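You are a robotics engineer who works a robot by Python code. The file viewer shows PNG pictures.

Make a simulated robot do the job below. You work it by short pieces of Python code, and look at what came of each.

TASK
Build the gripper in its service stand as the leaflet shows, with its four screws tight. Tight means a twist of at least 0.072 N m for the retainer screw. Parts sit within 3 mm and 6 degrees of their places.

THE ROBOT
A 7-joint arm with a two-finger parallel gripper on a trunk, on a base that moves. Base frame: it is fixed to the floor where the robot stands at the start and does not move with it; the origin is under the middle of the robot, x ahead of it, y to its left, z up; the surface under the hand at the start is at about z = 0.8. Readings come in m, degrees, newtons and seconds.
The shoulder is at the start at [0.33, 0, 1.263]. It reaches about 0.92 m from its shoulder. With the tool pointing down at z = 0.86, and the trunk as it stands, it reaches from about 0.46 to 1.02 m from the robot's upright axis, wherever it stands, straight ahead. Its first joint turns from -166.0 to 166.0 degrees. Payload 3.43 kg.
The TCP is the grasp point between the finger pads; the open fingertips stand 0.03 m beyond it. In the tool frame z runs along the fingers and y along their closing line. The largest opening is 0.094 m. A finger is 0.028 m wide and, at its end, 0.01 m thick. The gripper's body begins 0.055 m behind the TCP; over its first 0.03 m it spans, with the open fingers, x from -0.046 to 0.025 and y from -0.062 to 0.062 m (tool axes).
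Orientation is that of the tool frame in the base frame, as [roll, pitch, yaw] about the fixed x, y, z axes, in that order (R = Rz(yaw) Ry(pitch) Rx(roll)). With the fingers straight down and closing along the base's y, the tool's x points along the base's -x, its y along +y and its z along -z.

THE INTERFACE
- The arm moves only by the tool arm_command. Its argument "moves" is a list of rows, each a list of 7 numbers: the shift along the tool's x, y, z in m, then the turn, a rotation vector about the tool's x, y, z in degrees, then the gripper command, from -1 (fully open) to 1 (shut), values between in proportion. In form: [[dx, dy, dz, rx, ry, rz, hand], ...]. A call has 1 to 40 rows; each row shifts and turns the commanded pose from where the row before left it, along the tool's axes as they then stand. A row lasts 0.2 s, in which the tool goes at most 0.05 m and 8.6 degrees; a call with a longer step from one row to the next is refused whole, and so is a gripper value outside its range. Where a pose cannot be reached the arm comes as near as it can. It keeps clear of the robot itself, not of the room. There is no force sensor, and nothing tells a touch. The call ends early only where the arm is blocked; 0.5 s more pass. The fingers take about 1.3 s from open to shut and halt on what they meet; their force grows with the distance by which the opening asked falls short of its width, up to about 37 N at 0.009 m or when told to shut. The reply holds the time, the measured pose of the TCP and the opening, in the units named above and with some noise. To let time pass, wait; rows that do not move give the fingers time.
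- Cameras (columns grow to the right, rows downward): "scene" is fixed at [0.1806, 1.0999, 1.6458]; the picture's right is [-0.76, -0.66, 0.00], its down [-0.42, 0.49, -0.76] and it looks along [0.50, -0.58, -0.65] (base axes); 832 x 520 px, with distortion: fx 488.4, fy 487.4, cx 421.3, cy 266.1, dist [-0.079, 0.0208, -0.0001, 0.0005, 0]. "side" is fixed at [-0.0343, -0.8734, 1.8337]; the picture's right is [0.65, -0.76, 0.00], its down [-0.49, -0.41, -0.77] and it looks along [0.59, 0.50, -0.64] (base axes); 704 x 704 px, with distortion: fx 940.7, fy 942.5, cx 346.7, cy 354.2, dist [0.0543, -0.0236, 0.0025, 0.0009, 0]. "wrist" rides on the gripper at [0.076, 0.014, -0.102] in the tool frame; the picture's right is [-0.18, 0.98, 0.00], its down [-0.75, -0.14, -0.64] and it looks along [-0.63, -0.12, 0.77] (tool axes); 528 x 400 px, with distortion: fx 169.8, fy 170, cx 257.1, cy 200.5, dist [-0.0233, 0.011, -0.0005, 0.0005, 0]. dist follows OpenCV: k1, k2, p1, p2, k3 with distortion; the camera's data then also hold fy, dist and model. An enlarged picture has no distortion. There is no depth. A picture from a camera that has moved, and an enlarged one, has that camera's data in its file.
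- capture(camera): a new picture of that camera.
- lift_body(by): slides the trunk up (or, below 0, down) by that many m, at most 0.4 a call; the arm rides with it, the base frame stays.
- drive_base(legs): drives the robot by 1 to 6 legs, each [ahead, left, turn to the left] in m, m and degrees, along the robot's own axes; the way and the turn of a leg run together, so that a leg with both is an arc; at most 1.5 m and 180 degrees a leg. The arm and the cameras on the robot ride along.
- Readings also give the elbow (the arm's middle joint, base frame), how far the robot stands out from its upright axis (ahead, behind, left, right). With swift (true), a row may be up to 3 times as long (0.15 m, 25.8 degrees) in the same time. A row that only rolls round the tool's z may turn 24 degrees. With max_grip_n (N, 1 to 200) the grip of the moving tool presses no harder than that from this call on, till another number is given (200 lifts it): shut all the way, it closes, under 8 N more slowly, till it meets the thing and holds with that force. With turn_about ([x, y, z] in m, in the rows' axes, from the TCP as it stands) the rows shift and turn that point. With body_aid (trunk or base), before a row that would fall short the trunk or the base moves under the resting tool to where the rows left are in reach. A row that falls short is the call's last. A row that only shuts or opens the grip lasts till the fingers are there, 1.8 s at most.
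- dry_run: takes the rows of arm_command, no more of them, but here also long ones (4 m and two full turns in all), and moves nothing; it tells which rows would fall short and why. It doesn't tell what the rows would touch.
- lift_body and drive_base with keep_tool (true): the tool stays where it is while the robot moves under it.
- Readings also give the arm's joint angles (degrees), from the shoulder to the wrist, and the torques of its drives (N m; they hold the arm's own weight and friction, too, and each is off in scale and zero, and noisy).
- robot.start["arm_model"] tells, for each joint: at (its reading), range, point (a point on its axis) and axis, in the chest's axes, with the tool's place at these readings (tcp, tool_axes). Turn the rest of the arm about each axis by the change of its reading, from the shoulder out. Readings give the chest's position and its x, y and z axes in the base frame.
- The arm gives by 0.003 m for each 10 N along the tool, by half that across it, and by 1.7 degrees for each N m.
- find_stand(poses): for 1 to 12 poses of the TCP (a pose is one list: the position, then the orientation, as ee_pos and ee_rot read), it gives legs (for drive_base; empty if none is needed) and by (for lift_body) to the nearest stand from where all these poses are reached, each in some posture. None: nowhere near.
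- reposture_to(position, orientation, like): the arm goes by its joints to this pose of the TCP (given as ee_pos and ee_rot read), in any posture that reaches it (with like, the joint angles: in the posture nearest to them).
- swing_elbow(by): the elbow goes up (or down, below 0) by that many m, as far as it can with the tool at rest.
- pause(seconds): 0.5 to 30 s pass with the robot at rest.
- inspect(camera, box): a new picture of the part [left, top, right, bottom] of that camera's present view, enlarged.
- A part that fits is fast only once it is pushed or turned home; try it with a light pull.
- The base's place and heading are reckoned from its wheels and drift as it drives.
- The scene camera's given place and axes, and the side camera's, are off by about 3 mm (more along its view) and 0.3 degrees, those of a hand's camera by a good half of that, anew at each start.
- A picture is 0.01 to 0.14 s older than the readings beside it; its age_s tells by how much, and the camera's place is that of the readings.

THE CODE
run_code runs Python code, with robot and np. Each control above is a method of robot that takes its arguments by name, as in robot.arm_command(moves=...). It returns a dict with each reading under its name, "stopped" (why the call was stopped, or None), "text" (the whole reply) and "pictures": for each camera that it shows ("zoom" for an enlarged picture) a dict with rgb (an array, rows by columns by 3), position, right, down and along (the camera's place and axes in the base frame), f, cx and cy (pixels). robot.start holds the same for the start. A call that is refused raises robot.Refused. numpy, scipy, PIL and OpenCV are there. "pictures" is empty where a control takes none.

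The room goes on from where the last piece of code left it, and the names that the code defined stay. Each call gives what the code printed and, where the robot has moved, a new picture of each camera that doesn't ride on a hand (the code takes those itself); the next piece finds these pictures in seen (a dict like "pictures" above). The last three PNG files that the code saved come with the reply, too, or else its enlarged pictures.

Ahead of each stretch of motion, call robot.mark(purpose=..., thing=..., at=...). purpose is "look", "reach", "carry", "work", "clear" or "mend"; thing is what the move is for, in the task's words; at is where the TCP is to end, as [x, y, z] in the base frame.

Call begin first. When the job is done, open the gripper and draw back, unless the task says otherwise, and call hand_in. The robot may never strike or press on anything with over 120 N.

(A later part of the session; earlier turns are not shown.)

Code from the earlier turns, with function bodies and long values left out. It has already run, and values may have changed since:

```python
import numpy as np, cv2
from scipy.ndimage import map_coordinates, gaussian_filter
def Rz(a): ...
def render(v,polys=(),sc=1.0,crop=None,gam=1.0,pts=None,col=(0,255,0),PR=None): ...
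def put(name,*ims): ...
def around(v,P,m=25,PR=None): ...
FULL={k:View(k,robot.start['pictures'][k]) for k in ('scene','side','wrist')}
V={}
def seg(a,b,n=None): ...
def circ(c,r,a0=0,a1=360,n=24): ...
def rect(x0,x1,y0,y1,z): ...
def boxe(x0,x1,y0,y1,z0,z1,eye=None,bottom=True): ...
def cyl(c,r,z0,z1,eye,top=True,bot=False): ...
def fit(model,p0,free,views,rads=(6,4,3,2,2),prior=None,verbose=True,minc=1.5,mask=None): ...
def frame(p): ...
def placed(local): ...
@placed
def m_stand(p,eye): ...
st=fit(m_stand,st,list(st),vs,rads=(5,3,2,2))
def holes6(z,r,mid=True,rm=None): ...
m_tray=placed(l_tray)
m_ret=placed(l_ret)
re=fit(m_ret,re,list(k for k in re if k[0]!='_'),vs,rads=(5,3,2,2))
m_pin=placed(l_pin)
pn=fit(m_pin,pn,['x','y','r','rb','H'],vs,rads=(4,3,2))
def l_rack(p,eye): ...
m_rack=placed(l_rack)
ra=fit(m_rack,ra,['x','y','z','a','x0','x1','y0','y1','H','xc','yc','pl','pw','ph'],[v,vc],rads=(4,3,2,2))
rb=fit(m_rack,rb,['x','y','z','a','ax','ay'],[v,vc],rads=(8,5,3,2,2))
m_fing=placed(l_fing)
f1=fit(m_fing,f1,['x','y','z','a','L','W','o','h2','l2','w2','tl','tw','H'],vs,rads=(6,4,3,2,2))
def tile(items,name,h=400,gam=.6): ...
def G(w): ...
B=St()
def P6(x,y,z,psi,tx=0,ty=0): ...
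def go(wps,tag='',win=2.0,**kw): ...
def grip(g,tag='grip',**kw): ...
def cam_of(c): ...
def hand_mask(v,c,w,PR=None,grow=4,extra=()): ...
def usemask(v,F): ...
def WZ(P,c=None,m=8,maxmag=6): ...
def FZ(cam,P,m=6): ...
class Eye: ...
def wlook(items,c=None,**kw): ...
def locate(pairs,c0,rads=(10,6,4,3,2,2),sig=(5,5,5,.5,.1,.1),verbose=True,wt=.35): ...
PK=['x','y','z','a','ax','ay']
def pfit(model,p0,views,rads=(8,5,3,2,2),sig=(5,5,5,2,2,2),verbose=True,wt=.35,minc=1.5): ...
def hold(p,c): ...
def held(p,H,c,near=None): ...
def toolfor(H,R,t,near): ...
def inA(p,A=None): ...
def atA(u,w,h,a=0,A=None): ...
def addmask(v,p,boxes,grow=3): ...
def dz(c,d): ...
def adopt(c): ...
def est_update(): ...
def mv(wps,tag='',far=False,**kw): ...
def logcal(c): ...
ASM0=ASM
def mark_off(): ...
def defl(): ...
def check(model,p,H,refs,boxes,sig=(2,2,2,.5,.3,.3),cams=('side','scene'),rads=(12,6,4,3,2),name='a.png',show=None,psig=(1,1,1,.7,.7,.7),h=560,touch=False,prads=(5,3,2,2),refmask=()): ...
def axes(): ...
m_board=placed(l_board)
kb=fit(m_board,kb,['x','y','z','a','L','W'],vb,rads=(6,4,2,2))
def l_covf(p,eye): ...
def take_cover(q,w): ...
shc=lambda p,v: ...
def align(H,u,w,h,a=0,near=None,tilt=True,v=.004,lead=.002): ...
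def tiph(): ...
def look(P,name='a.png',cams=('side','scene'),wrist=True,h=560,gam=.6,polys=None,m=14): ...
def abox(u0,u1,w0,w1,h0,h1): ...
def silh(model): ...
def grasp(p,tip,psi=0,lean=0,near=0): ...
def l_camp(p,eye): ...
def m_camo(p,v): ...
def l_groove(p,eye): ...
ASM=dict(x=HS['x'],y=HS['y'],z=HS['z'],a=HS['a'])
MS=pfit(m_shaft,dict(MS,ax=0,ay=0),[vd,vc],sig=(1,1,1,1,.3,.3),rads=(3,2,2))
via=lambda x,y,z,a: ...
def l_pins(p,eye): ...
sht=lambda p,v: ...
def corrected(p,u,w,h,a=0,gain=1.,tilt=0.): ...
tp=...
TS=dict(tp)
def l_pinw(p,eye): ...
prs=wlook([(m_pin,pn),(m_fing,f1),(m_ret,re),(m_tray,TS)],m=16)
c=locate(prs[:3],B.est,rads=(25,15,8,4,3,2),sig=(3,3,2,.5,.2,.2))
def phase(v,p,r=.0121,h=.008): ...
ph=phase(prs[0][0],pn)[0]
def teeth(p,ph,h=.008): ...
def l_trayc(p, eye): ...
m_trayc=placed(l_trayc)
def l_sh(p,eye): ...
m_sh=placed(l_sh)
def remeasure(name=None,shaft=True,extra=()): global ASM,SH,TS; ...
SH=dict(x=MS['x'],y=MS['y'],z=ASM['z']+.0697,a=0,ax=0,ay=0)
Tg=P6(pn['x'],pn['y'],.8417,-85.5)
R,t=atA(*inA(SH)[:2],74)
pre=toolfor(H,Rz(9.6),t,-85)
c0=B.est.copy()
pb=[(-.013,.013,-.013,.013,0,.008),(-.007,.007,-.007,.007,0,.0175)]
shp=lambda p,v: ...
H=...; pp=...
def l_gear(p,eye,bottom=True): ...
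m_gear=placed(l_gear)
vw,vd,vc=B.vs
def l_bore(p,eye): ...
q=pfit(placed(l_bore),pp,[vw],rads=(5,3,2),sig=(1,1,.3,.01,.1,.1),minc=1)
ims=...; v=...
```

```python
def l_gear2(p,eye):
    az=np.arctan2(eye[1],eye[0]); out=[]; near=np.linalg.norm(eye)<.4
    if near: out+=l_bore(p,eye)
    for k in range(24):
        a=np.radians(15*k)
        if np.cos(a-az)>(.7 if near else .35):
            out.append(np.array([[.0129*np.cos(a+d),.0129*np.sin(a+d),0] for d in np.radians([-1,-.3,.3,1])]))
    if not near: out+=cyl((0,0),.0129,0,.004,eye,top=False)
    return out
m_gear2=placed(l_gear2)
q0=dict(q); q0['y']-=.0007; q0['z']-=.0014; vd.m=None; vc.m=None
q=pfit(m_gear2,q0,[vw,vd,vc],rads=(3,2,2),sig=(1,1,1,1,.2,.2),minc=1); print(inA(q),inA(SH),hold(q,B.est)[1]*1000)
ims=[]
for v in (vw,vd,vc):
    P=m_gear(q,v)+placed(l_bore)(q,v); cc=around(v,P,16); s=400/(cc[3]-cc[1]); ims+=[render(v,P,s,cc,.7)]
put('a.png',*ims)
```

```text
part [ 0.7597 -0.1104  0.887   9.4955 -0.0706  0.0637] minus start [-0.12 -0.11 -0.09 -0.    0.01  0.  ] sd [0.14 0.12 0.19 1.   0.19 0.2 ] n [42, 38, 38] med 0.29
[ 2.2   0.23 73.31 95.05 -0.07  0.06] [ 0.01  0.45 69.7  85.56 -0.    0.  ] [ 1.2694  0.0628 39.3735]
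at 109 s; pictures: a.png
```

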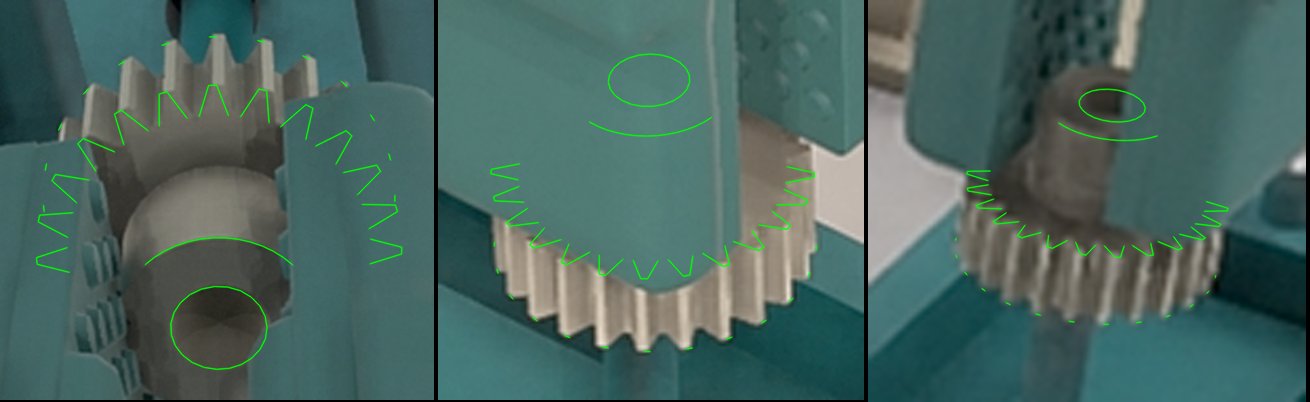

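```python
pp=q; H=hold(pp,B.est); eu,ew,ez=axes(); su,sw=inA(SH)[:2]
c1=corrected(pp,su,sw,70.9,95.05,gain=.85)
go([(dz(c1,.0008),.0013),(c1,.0006)],'align pinion',win=1); est_update()
def check2(model,p,H,refs,boxes,**kw):
    """as check, but the hand does not mask the held part"""
    global hand_mask
    q,_=check(model,p,H,refs,boxes,**{**kw,'name':None,'psig':(.01,)*6,'prads':(2,)})
    for v in B.vs: v.m=None
    q=pfit(model,q,B.vs,rads=kw.get('prads',(4,3,2,2)),sig=kw.get('psig',(.5,.5,.7,.3,.2,.2)),minc=1); print('-> in assembly frame',inA(q))
    nm=kw.get('name','a.png')
    if nm: tile([(kw.get('show') or model,q,v) for v in B.vs],nm,kw.get('h',400))
    return q,hold(q,B.est)
shp=lambda p,v:m_gear(p,v)+m_gear2(p,v)+m_sh(SH,v)
pp,H=check2(m_gear2,pp,H,[(m_trayc,TS),(m_stand,st)],pb,show=shp)
```

```text
t=110.0 stop=None cmd=[  0.7598  -0.1097   0.924  -86.6528   0.0073  -0.0037] read-cmd=[ 0.4 -5.4  1.1]mm [-0.35 -0.   -0.1 ]deg w=11.8
   q=[-60.9, 77.0, 104.8, 124.4, -70.9, -85.5, 22.0] tq=[-0.01, 19.53, -6.06, 4.19, -1.28, 0.3, 0.03] elbow=[0.6467, 0.1949, 1.1682] chest=[0.448, -0.1057, 1.2592]
readings: deflection [ 0.2 -0.8  1.9 -0.  -0.   0. ]
tool [  0.7598  -0.1094   0.9253 -86.8113  -0.258    0.0976] minus start [ 0.01  0.31 -0.52 -0.02 -0.14  0.03] sd [0.36 0.29 0.75 0.22 0.22 0.24] n [89, 49] med 0.21
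part [ 0.7597 -0.1083  0.886   9.4378 -0.2277  0.1436] minus start [-0.  0. -0.  0.  0. -0.] sd [0.01 0.01 0.01 0.01 0.01 0.01] n [28, 25, 19] med 0.50
in assembly frame [ 0.15  0.4  72.27 95.   -0.23  0.14]
part [ 0.7596 -0.1085  0.8857  9.4376 -0.2146  0.1498] minus start [-0.1  -0.13 -0.26 -0.    0.01  0.01] sd [0.13 0.12 0.18 0.3  0.19 0.2 ] n [43, 38, 38] med 0.30
-> in assembly frame [ 0.27  0.29 72.02 94.99 -0.21  0.15]
at 110 s; pictures: scene, side, a.png
```

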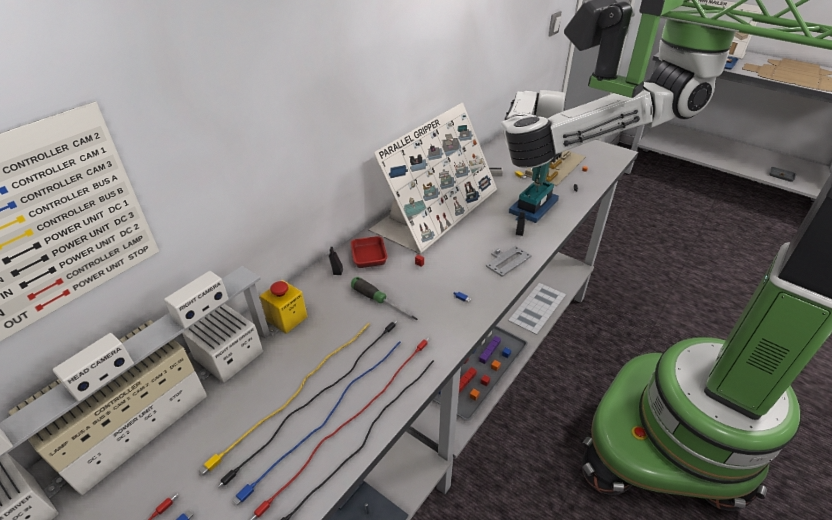

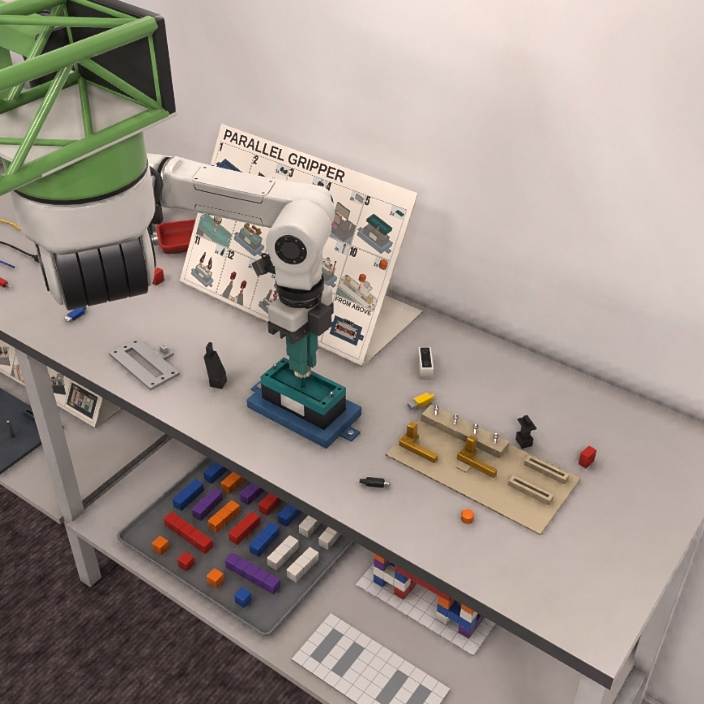

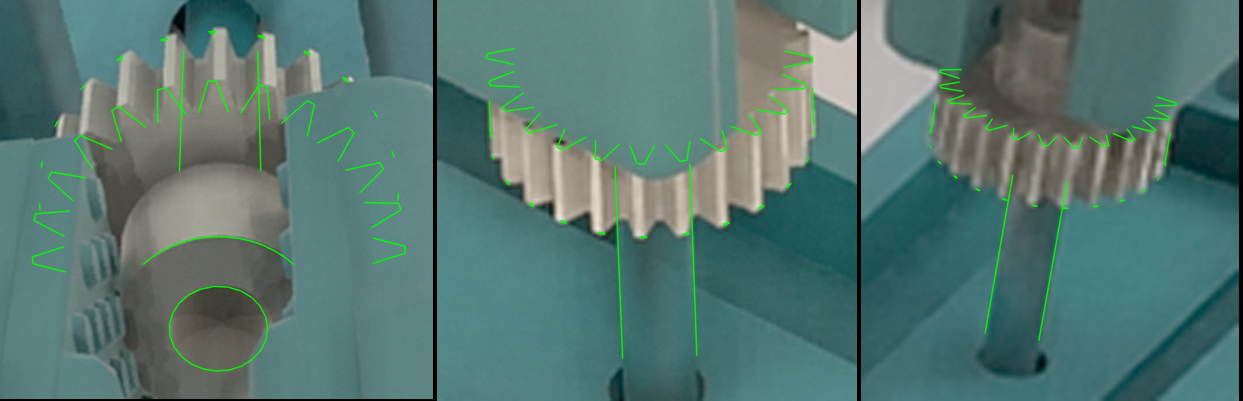

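```python
c0=B.cmd.copy()
go([(c0-7*ez-.2*eu+.1*ew,.002)],'enter pinion',win=1); est_update(); d=defl(); print(d.round(1))
if d[2]<2.2:
    go([(B.cmd-16*ez,.004),(B.cmd-23*ez,.0025)],'seat pinion',win=1.5); est_update()
pp,H=check2(m_gear2,pp,H,[(m_trayc,TS),(m_stand,st)],pb,show=shp,touch=True,psig=(.7,.7,1.5,.3,.2,.2))
```

```text
t=111.3 stop=None cmd=[  0.7599  -0.1092   0.9183 -86.6528   0.0073  -0.0037] read-cmd=[ 1.9 -5.1 -1.5]mm [-0.35 -0.   -0.1 ]deg w=11.8
   q=[-61.0, 76.4, 105.7, 123.9, -69.9, -85.1, 22.2] tq=[0.26, 19.31, -6.21, 4.5, -1.21, 0.35, 0.05] elbow=[0.6486, 0.1934, 1.1626] chest=[0.448, -0.1057, 1.2592]
[ 0.7  0.6 -1.3  0.   0.1 -0. ]
t=113.3 stop=None cmd=[  0.7599  -0.1092   0.8953 -86.6528   0.0073  -0.0037] read-cmd=[ 0.6 -4.8  1.6]mm [-0.45  0.   -0.2 ]deg w=11.8
   q=[-61.0, 75.6, 108.3, 122.4, -67.7, -82.8, 22.7] tq=[-0.02, 16.5, -1.88, 3.71, -0.9, -0.02, 0.04] elbow=[0.6457, 0.1898, 1.1552] chest=[0.4479, -0.1057, 1.2594]
readings: deflection [ 0.1  0.3  1.9 -0.   0.  -0.2]
tool [  0.7602  -0.1087   0.8979 -86.817   -0.3238  -0.0916] minus start [ 0.3   0.51  0.68 -0.   -0.07 -0.01] sd [0.28 0.2  0.68 0.22 0.22 0.24] n [84, 46] med 0.21
pressed back by [0.3  0.51 2.55]
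part [ 0.7602 -0.1078  0.8583  9.4324 -0.3104 -0.026 ] minus start [ 0.  0.  0. -0.  0.  0.] sd [0.01 0.01 0.01 0.01 0.01 0.01] n [27, 23, 17] med 0.43
in assembly frame [-0.36  0.86 44.57 94.99 -0.31 -0.03]
part [ 0.7602 -0.1077  0.8585  9.4323 -0.2971 -0.0153] minus start [ 0.05  0.13  0.18 -0.    0.01  0.01] sd [0.14 0.12 0.19 0.3  0.19 0.2 ] n [43, 38, 38] med 0.24
-> in assembly frame [-0.48  0.93 44.75 94.99 -0.3  -0.02]
at 113 s; pictures: scene, side, a.png
```

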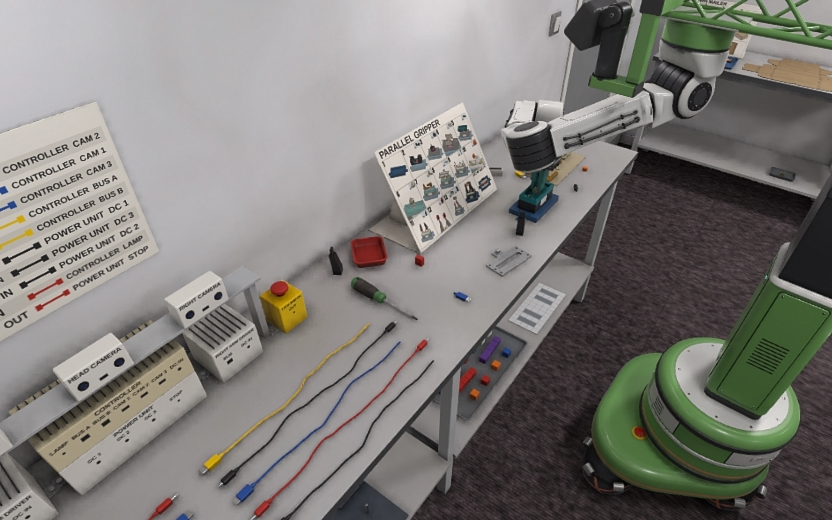

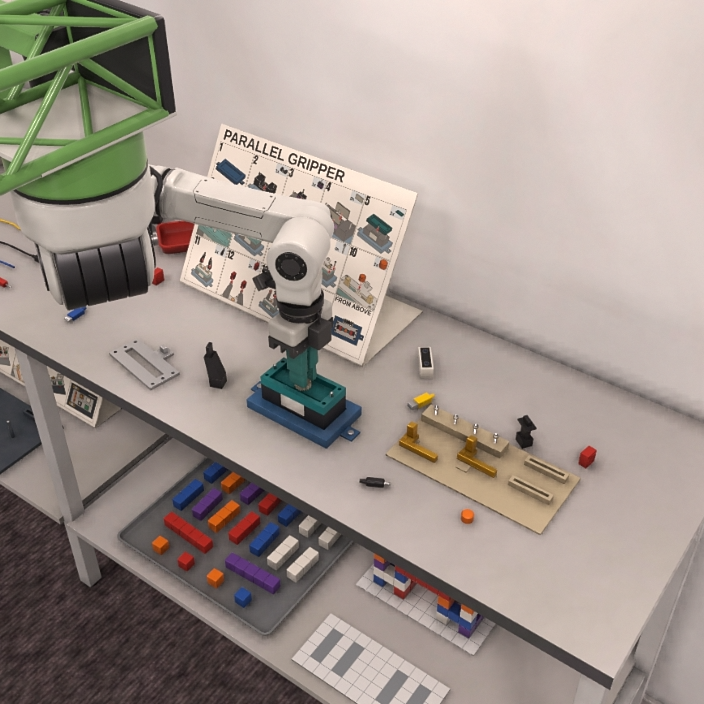

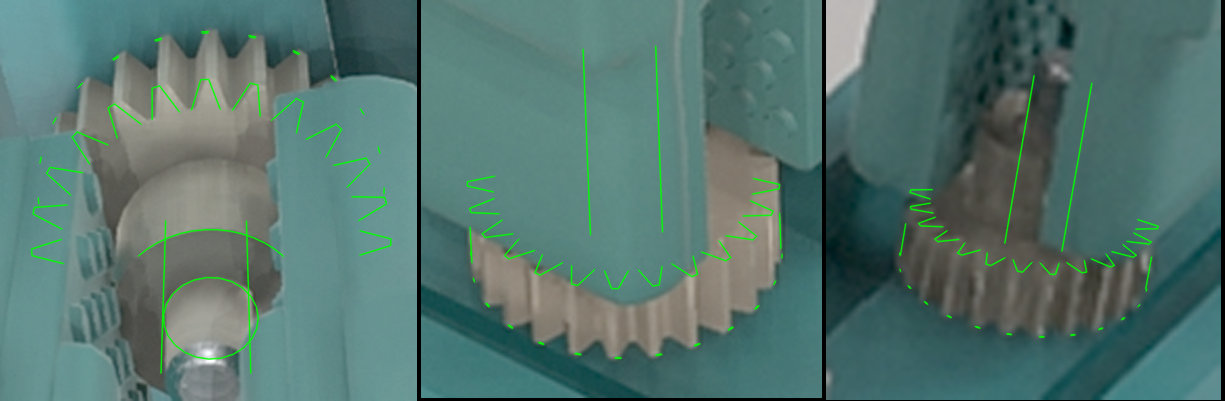

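```python
vs=remeasure(None,shaft=False,extra=[(pp,pb)]); print(inA(pp),inA(TS,ASM0))
tile([(lambda p,v:m_trayc(TS,v)+m_gear(pp,v),None,v) for v in vs],'a.png',450)
```

```text
part [  0.7593  -0.1083   0.8518 -85.5744   0.0059   0.0222] minus start [-0.03 -0.04  0.07 -0.02  0.    0.01] sd [0.14 0.14 0.14 0.14 0.1  0.08] n [123, 121] med 0.15
tray [ 0.04 -0.03 38.15 -0.02  0.01  0.02]
[-0.52  0.96 44.75 95.01 -0.3  -0.02] [ 0.39 -1.06 38.84 -0.01  0.01  0.02]
at 113 s; pictures: a.png
```

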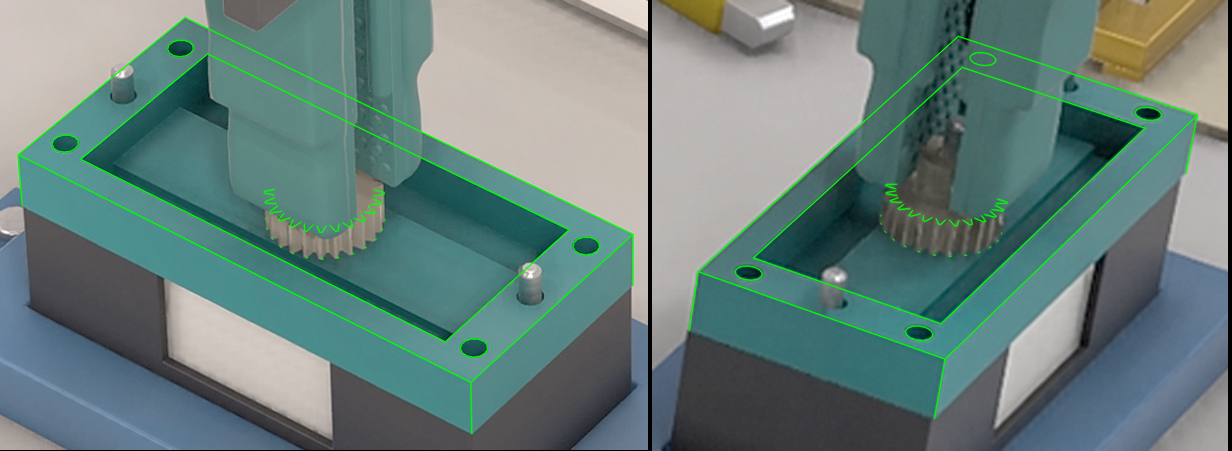

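```python
eu,ew,ez=axes(); c0=B.cmd.copy()
go([(c0+2*ez-.3*ew,.0015),(c0+2*ez-1.0*ew+.3*eu,.0005)],'centre pinion',win=1); est_update()
pp,H=check2(m_gear2,pp,H,[(m_trayc,TS),(m_stand,st)],pb,show=shp,touch=True,psig=(.7,.7,1.5,.3,.2,.2),name=None)
vs=remeasure(None,shaft=False,extra=[(pp,pb)]); print(inA(pp))
tile([(lambda p,v:m_trayc(TS,v)+m_gear(pp,v),None,v) for v in vs],'a.png',300)
```

```text
t=114.2 stop=None cmd=[  0.7589  -0.1096   0.8973 -86.6528   0.0073  -0.0037] read-cmd=[ 1.6 -4.6 -1. ]mm [-0.45 -0.   -0.1 ]deg w=11.8
   q=[-61.0, 75.6, 108.4, 122.6, -67.7, -83.0, 22.5] tq=[-0.17, 18.27, -4.28, 4.64, -1.33, 0.26, 0.06] elbow=[0.6457, 0.1898, 1.1552] chest=[0.448, -0.1056, 1.2592]
readings: deflection [ 0.3  1.1 -0.2  0.   0.  -0.1]
tool [  0.759   -0.109    0.8981 -86.8205  -0.2853   0.0024] minus start [ 0.05  0.65  0.71 -0.01 -0.03 -0.03] sd [0.28 0.19 0.66 0.21 0.22 0.24] n [85, 45] med 0.19
pressed back by [0.05 0.65 0.71]
part [ 0.7589 -0.1079  0.8586  9.4285 -0.2437  0.071 ] minus start [-0. -0.  0. -0.  0. -0.] sd [0.01 0.01 0.01 0.01 0.01 0.01] n [30, 24, 18] med 0.46
in assembly frame [-0.41 -0.35 44.91 95.   -0.24  0.07]
part [ 0.7589 -0.1079  0.8586  9.4283 -0.2133  0.0771] minus start [ 0.02  0.01 -0.04 -0.    0.03  0.01] sd [0.15 0.13 0.21 0.3  0.19 0.2 ] n [45, 38, 38] med 0.42
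-> in assembly frame [-0.41 -0.33 44.87 95.   -0.21  0.08]
part [  0.7593  -0.1083   0.8519 -85.5853   0.0091   0.0253] minus start [-0.02 -0.01  0.02 -0.01  0.    0.  ] sd [0.14 0.14 0.15 0.14 0.1  0.08] n [120, 120] med 0.15
tray [ 0.01 -0.02 38.16 -0.01  0.01  0.03]
[-0.42 -0.31 44.87 95.01 -0.21  0.08]
at 114 s; pictures: scene, side, a.png
```

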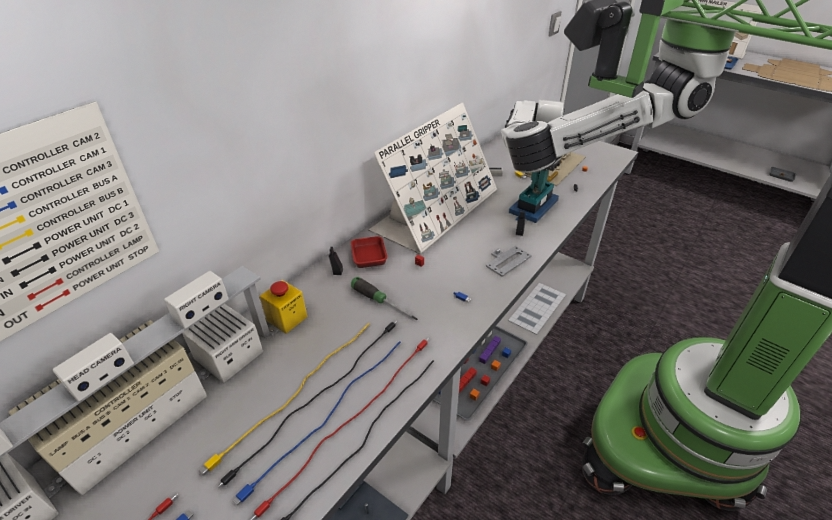

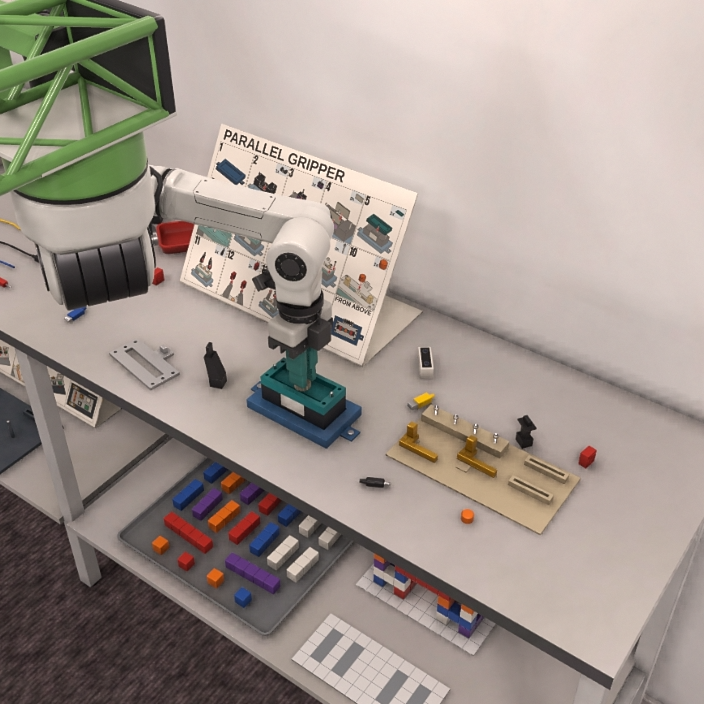

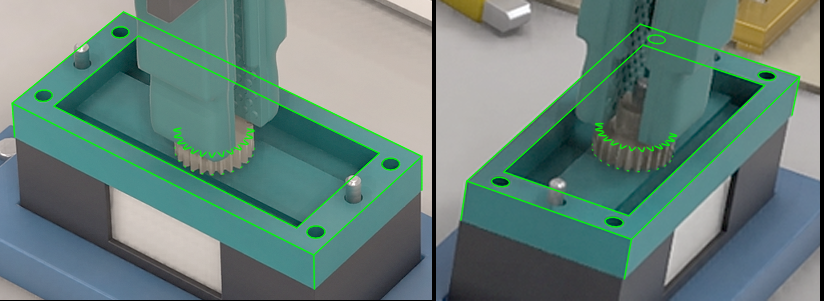

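```python
PS=dict(pp)
robot.mark(purpose='clear',thing='pinion',at=[float(x) for x in dz(B.est,.04)[:3]])
grip(G(.022),quiet=True)
Tg=grasp(dict(ra,ax=0,ay=0),(0,0,19.3),90,0,4); print(Tg)
robot.mark(purpose='reach',thing='rack',at=[float(x) for x in Tg[:3]])
c0=B.cmd+B.err; pre=dz(Tg,.022)
mv([(dz(c0,.03),.015),(P6(.772,-.15,.94,-62),.035),(dz(pre,.028),.035,G(.028)),(dz(pre,.004),.014),(pre,.003)],'to rack',far=True,win=2.2)
prs=wlook([(m_rack,ra),(m_rack,rb),(m_stand,st),(m_board,kb)],m=8)
c=locate(prs,B.est,rads=(25,15,8,4,3,2),sig=(3,3,2,.5,.2,.2)); logcal(c); adopt(c); mark_off()
v=prs[0][0]; put('a.png',render(v,[],2.6,gam=.75)); tile([(m_rack,ra,v),(m_rack,rb,prs[1][0])],'b.png',420)
```

```text
[ 0.8174 -0.2795  0.8559  4.4069  0.      0.    ]
t=119.4 stop=None cmd=[ 0.8174 -0.2795  0.8779  4.4069  0.      0.    ] read-cmd=[-0.9 -7.2 -1.8]mm [-0.41  0.31 -0.18]deg w=27.5
   q=[-31.8, 57.6, 90.5, 104.2, -58.0, -97.4, -73.5] tq=[-0.34, 19.59, -6.2, 5.86, -1.33, 0.4, 0.06] elbow=[0.7317, 0.0314, 1.0626] chest=[0.4481, -0.1058, 1.259]
tool [ 0.8168 -0.2804  0.878   4.128   0.1168  0.0018] minus start [-0.58 -0.94  0.04 -0.28  0.12  0.  ] sd [0.22 0.15 0.31 0.07 0.13 0.18] n [128, 125, 54, 30] med 0.41
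at 119 s; pictures: scene, side, a.png, b.png
```

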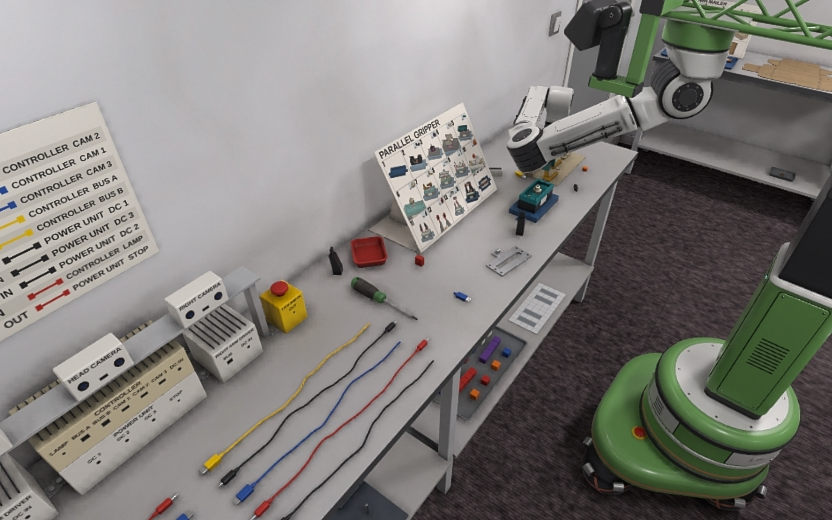

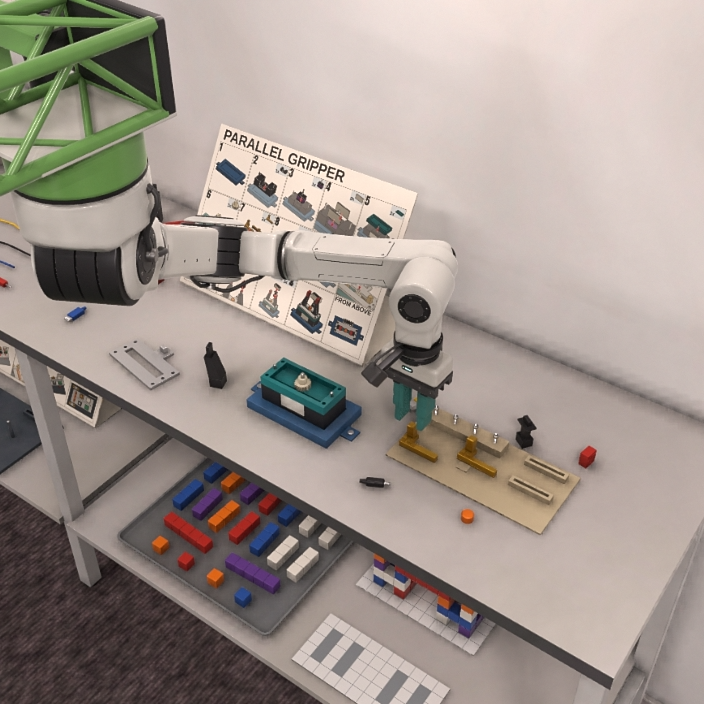

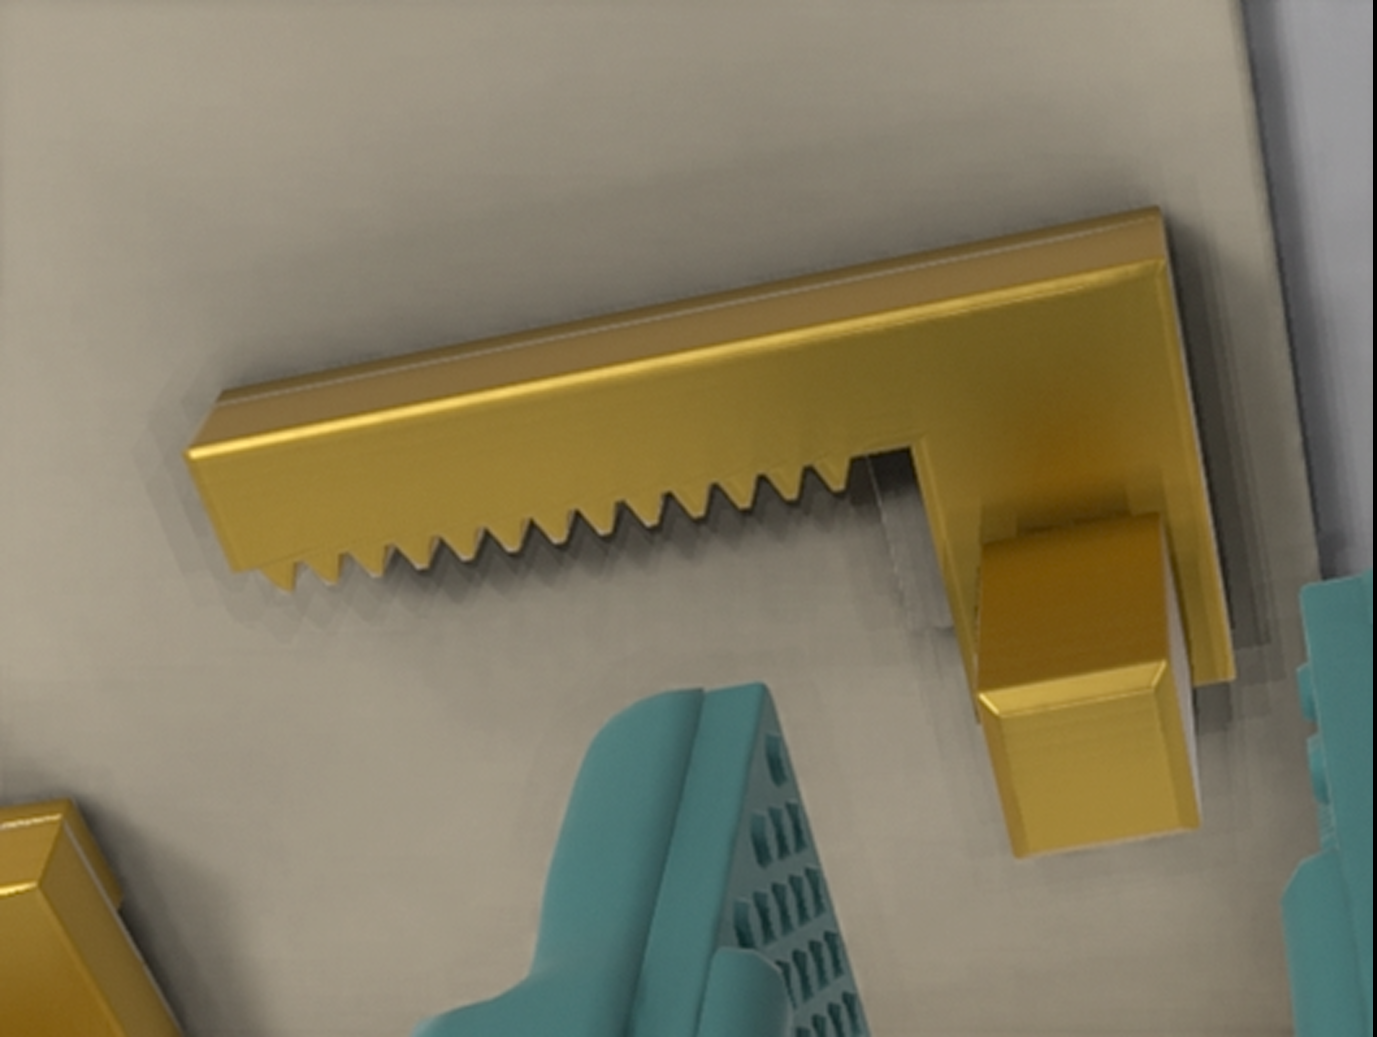

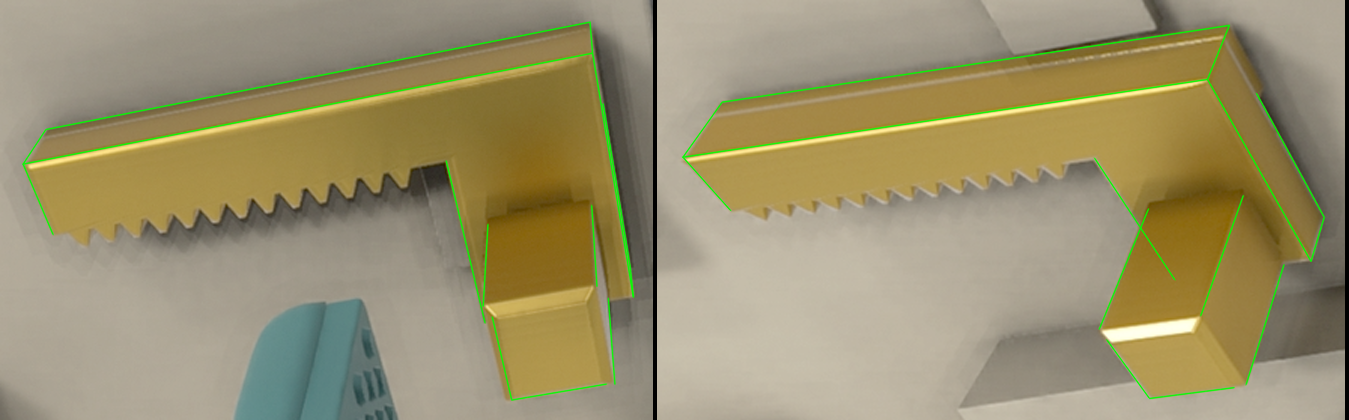

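```python
def l_rteeth(p,eye):
    out=[]
    for k in range(13):
        x=p['xt']+np.pi*1e-3*k
        for s in(-1,1): out.append(seg((x+s*p['tr'],p['y1'],p['H']),(x+s*p['tt'],p['yt'],p['H']),4))
        out.append(np.array([[x+d,p['yt'],p['H']] for d in(-.0002,0,.0002)]))
    out.append(seg((p['xc'],p['y1'],p['H']),(p['xt']-.0013,p['y1'],p['H']),6))
    return out
m_rack2=placed(lambda p,eye:l_rack(p,eye)+l_rteeth(p,eye))
V['w_ra']=prs[0][0]; V['w_rb']=prs[1][0]
ra2=dict(ra,xt=.01435,tr=.0011,tt=.0003,yt=-.0113,y1=-.0134)
ra2=fit(m_rack2,ra2,['x','y','z','a','x0','x1','y0','y1','H','xc','yc','pl','pw','ph','xt','tr','tt','yt'],[V['w_ra'],V['d_rack'],V['c_kit']],rads=(3,2,2),mask=usemask)
rb=dict(ra2,**{k:rb[k] for k in PK}); rb=pfit(m_rack2,rb,[V['w_rb'],V['d_rack'],V['c_kit']],sig=(1,1,1,1,1,1),rads=(3,2,2)); ra=ra2
Rr,trr=frame(rb); vb_=V['w_rb']
kl=lambda y:[seg(trr+Rr@[rb['x0'],y,0],trr+Rr@[rb['x0'],y,.002],2)]
P=m_rack2(rb,vb_); Pk=kl(-.0135)+kl(-.0125)+kl(-.0115)
vsd=V['d_rack']; Ra_,ta_=frame(ra); Pk2=[seg(ta_+Ra_@[ra['x1'],y,0],ta_+Ra_@[ra['x1'],y,.002],2) for y in(-.0135,-.0125,-.0115)]
put('a.png',render(vb_,Pk,7,around(vb_,Pk,35),.8),render(vsd,Pk2,8,around(vsd,Pk2,28),.8),render(V['w_ra'],m_rack2(ra,V['w_ra']),4,(60,130,230,250),.8))
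vs=remeasure(None,shaft=False)
for v in vs: v.m=None
PS=pfit(m_pin,dict(PS,ax=0,ay=0),vs[:1]+vs[1:],sig=(.5,.5,.1,.01,.05,.05),rads=(3,2,2)); print(inA(PS),[phase(v,PS,h=.0077) for v in vs])
tile([(lambda p,v:m_gear(PS,v)+m_pin(PS,v),None,v) for v in vs],'b.png',300)
```

```text
x=817.41(0.06) y=-279.48(0.03) z=807.82(0.07) a=-85.57(0.05) x0=-8.91(0.05) x1=54.94(0.08) y0=-21.86(0.07) y1=-13.28(0.09) H=10.06(0.07) xc=9.06(0.05) yc=6.66(0.28) pl=11.76(0.06) pw=11.59(0.13) ph=31.81(0.15) xt=14.31(0.04) tr=1.26(0.08) tt=0.37(0.08) yt=-11.34(0.08) | n [197, 192, 196] med 0.22
part [  0.8501  -0.3643   0.8063 -87.2957  -6.9734  -0.1179] minus start [-0.17 -0.1   0.04 -0.11 -0.21 -0.08] sd [0.18 0.1  0.15 0.21 0.51 0.25] n [194, 189, 192] med 0.37
part [  0.7593  -0.1083   0.8519 -85.5721   0.0118   0.0188] minus start [-0.01 -0.01  0.01  0.01  0.   -0.01] sd [0.13 0.12 0.13 0.12 0.09 0.08] n [157, 157] med 0.14
tray [ 0.01 -0.01 38.17  0.01  0.01  0.02]
part [ 0.759  -0.1082  0.8586  9.4283  0.001   0.    ] minus start [ 0.04 -0.29  0.01 -0.    0.    0.  ] sd [0.17 0.18 0.09 0.01 0.05 0.05] n [53, 53] med 0.36
[-0.14 -0.28 44.88 95.    0.    0.  ] [(np.float64(7.45), np.float64(69.6)), (np.float64(7.77), np.float64(25.7))]
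at 119 s; pictures: a.png, b.png
```

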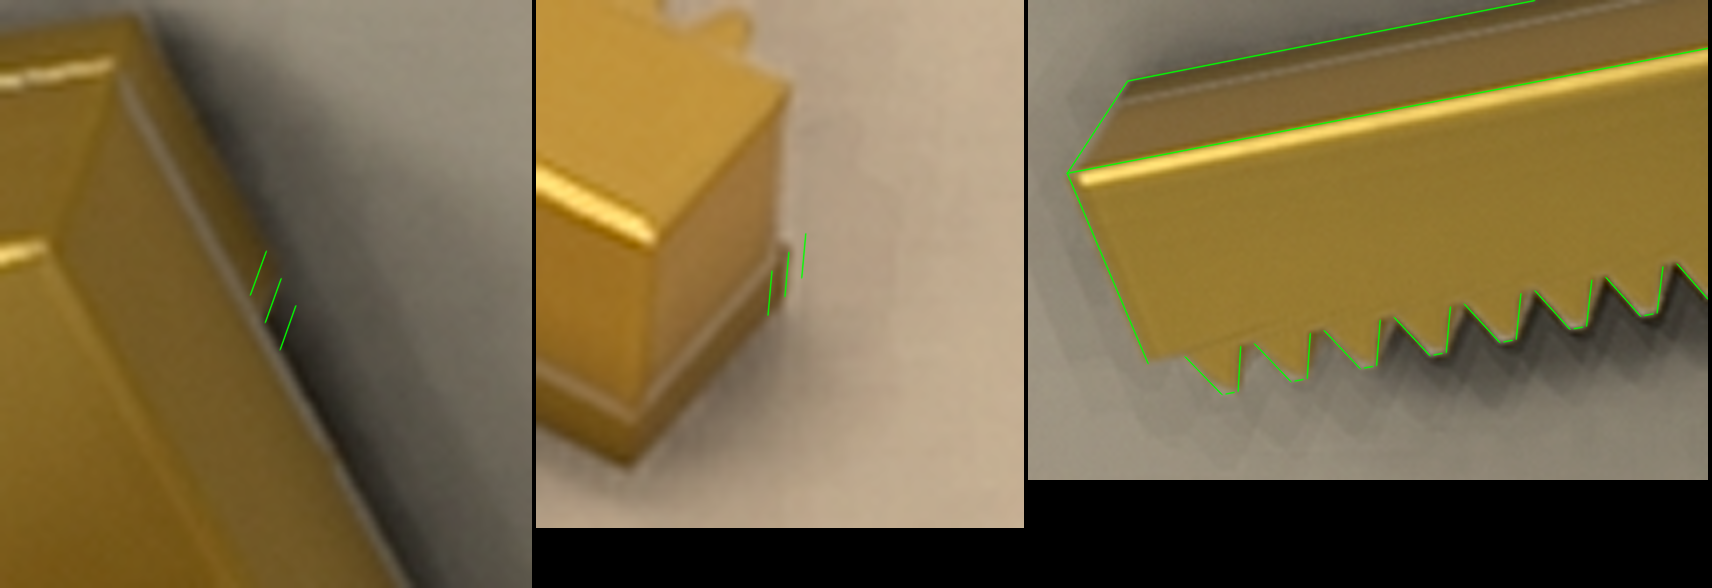

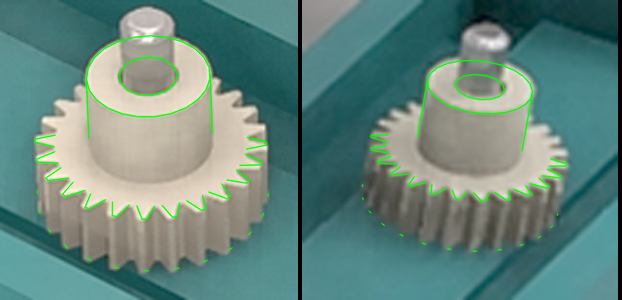

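```python
PS['a']=7.5
rkb=[(-.009,.055,-.022,-.011,0,.01),(-.009,.009,-.022,.007,0,.01),(-.006,.006,-.006,.006,.01,.032)]
Tg=grasp(dict(ra,ax=0,ay=0),(0,0,19.3),90,0,4)
mv([(dz(Tg,.006),.008),(Tg,.003)],'down rack',quiet=True,win=1.5)
grip(1.)
def ingrip(model,p,cams=('side','scene'),sig=(1.5,1.5,1,1,1,1),refs=None,name=None,rads=(10,6,3,2,2)):
    """place of a part just gripped, in the map and in the hand"""
    if refs:
        prs=wlook(refs); c=locate(prs,B.est,rads=(14,8,4,3,2),sig=(1.5,1.5,1.5,.4,.2,.2)); adopt(c); mark_off()
    vs=[WZ(model(p,Eye(cam_of(B.est)[0])))]+[FZ(k,model(p,FULL[k])) for k in cams]
    q=pfit(model,p,vs,rads=rads,sig=sig); H=hold(q,B.est); print('in hand',(H[1]*1000).round(2))
    if name: tile([(model,q,v) for v in vs],name,380)
    return q,H
assert .009<B.r['width']<.013
rp,H=ingrip(m_rack2,ra,cams=('side',),refs=[(m_rack2,rb),(m_board,kb),(m_stand,st)])
pre=toolfor(H,*atA(-39.6,.9,58),4)
robot.mark(purpose='carry',thing='rack',at=[float(x) for x in dz(pre,-.0153)[:3]])
c0=B.est.copy()
mv([(dz(c0,.03),.015),(P6(.81,-.25,.945,4.4),.03),(dz(pre,.03)+P6(.002,-.008,0,0),.04),(dz(pre,.004),.014),(pre,.003)],'carry rack',far=True,win=2)
rp=held(rp,H,B.est)
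shr=lambda p,v:m_rack2(p,v)+m_trayc(TS,v)
rp,H=check(m_rack2,rp,H,[(m_trayc,TS),(m_stand,st),(m_fing,f1)],rkb,show=shr,rads=(25,15,8,4,3,2),sig=(3,3,2,.5,.3,.3),psig=(.7,.7,.7,.5,.5,.5))
```

```text
t=121.9 stop=None cmd=[ 0.8174 -0.2795  0.8558  4.7099 -0.1168 -0.0018] read-cmd=[ 1.3 -4.  -1.4]mm [-0.21  0.04 -0.31]deg w=11.2
   q=[-33.2, 55.9, 92.1, 102.8, -55.8, -95.1, -72.2] tq=[-0.23, 19.9, -6.09, 6.07, -1.3, 0.28, 0.11] elbow=[0.7241, 0.0339, 1.0519] chest=[0.4481, -0.1057, 1.259]
tool [ 0.8183 -0.2778  0.8568  4.5791 -0.0984 -0.0521] minus start [ 0.91  1.69  0.99  0.15 -0.1  -0.05] sd [0.29 0.23 0.27 0.11 0.12 0.19] n [192, 23, 53] med 0.37
part [  0.8175  -0.2776   0.8077 -84.781   -0.2064  -0.0065] minus start [ 0.06  1.84 -0.07  0.79 -0.21 -0.01] sd [0.19 0.12 0.33 0.26 0.58 0.45] n [133, 140] med 0.63
in hand [ 0.87  0.31 49.06]
t=124.9 stop=None cmd=[ 0.7578 -0.0689  0.9208  3.7878 -0.0767 -0.256 ] read-cmd=[ 0.1 -5.6 -2.9]mm [-0.39  0.19 -0.04]deg w=11.2
   q=[-71.6, 67.3, 100.6, 124.9, -65.1, -94.5, -56.9] tq=[0.04, 17.88, -6.01, 5.05, -1.38, 0.32, 0.05] elbow=[0.5841, 0.2063, 1.112] chest=[0.448, -0.1056, 1.2592]
tool [ 0.7566 -0.0702  0.9183  3.6266  0.1168 -0.3584] minus start [-1.16 -1.26 -2.49 -0.16  0.19 -0.1 ] sd [0.14 0.22 0.17 0.04 0.11 0.1 ] n [105, 77, 123] med 0.33
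part [  0.7559  -0.0698   0.8694 -85.6882  -0.009    0.2404] minus start [-0.12 -0.01  0.21  0.04 -0.13  0.05] sd [0.13 0.09 0.21 0.19 0.4  0.28] n [133, 145, 38] med 0.34
in assembly frame [-38.59  -0.38  55.72  -0.12  -0.01   0.24]
at 125 s; pictures: scene, side, a.png
```

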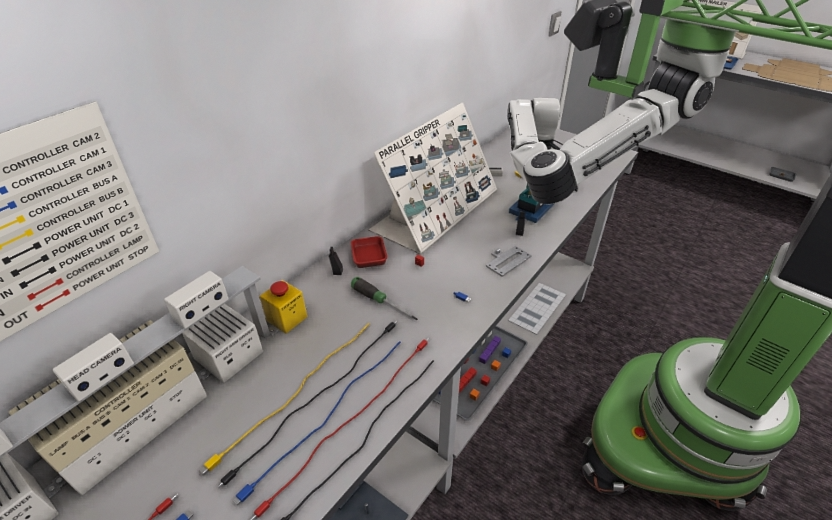

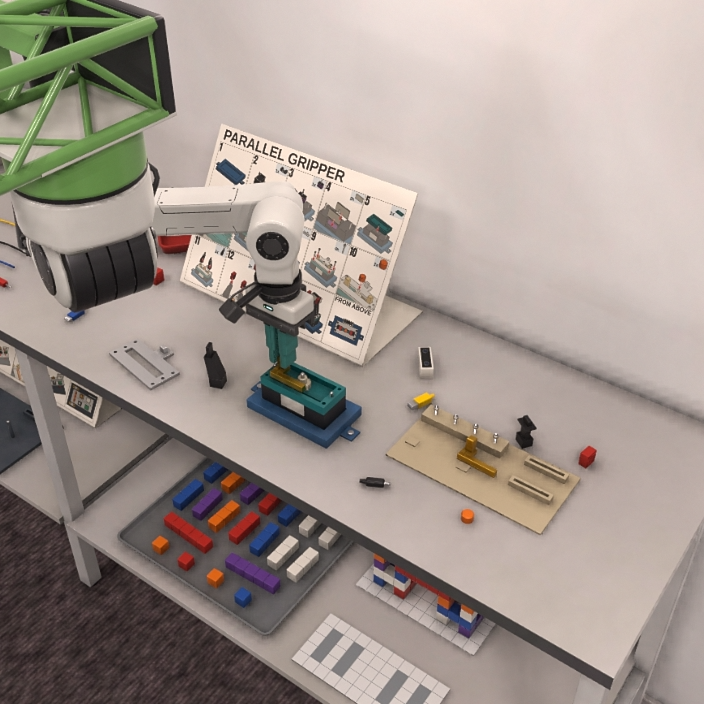

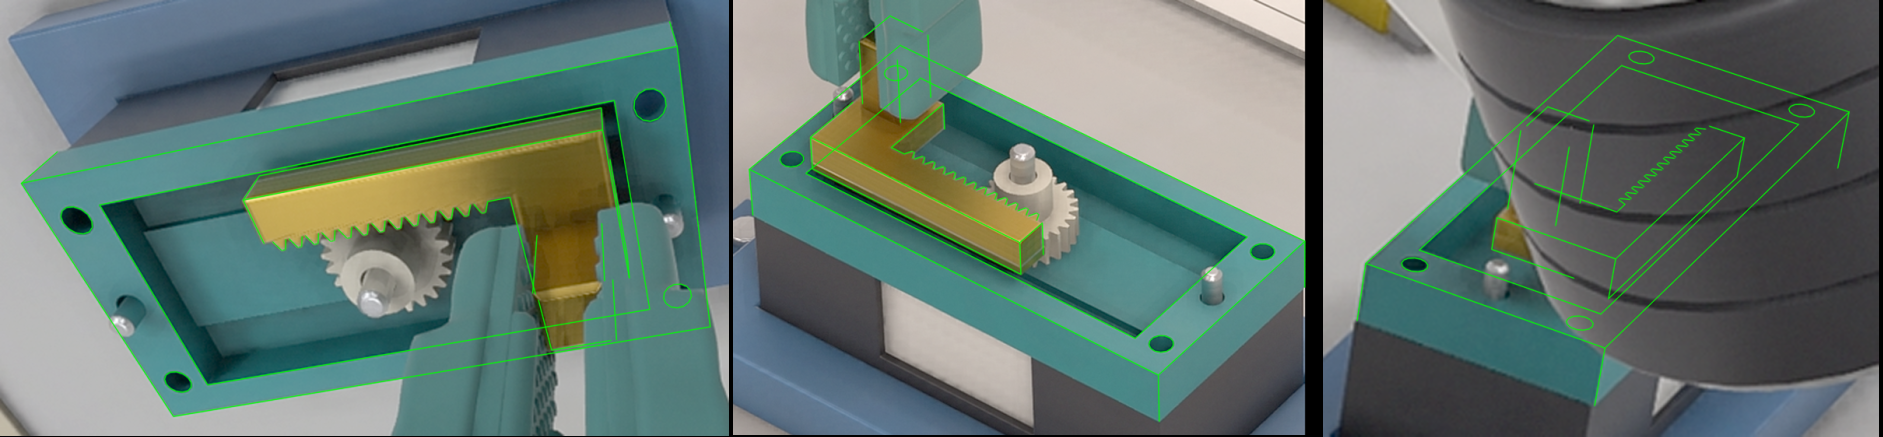

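```python
eu,ew,ez=axes(); refs=[(m_trayc,TS),(m_stand,st),(m_fing,f1)]
c1=corrected(rp,-40.3,.45,54.0,0,gain=.85,tilt=.5)
go([(dz(c1,.0006),.0012),(c1,.0006)],'align rack',win=1); est_update()
rp,H=check(m_rack2,rp,H,refs,rkb,show=shr,cams=('side',),psig=(.4,.4,.4,.3,.3,.3),h=420)
```

```text
t=125.8 stop=None cmd=[ 0.7572 -0.0686  0.9166  3.8863 -0.1958 -0.269 ] read-cmd=[ 2.3 -4.6 -0.3]mm [-0.49  0.31 -0.02]deg w=11.2
   q=[-71.8, 67.4, 100.5, 124.7, -65.2, -94.4, -56.6] tq=[-0.57, 17.96, -5.9, 4.81, -1.37, 0.43, 0.07] elbow=[0.5841, 0.21, 1.1114] chest=[0.448, -0.1056, 1.2592]
tool [ 0.7577 -0.0683  0.9181  3.63    0.1469 -0.3826] minus start [ 0.49  0.32  1.5  -0.1   0.15 -0.01] sd [0.14 0.23 0.16 0.04 0.12 0.1 ] n [104, 85, 130] med 0.33
part [  0.757   -0.0679   0.8692 -85.6792  -0.0192   0.2834] minus start [-0.02  0.01  0.02  0.01 -0.04  0.01] sd [0.11 0.08 0.17 0.16 0.27 0.22] n [133, 143] med 0.32
in assembly frame [-40.47   0.84  55.52  -0.11  -0.02   0.28]
at 126 s; pictures: scene, side, a.png
```

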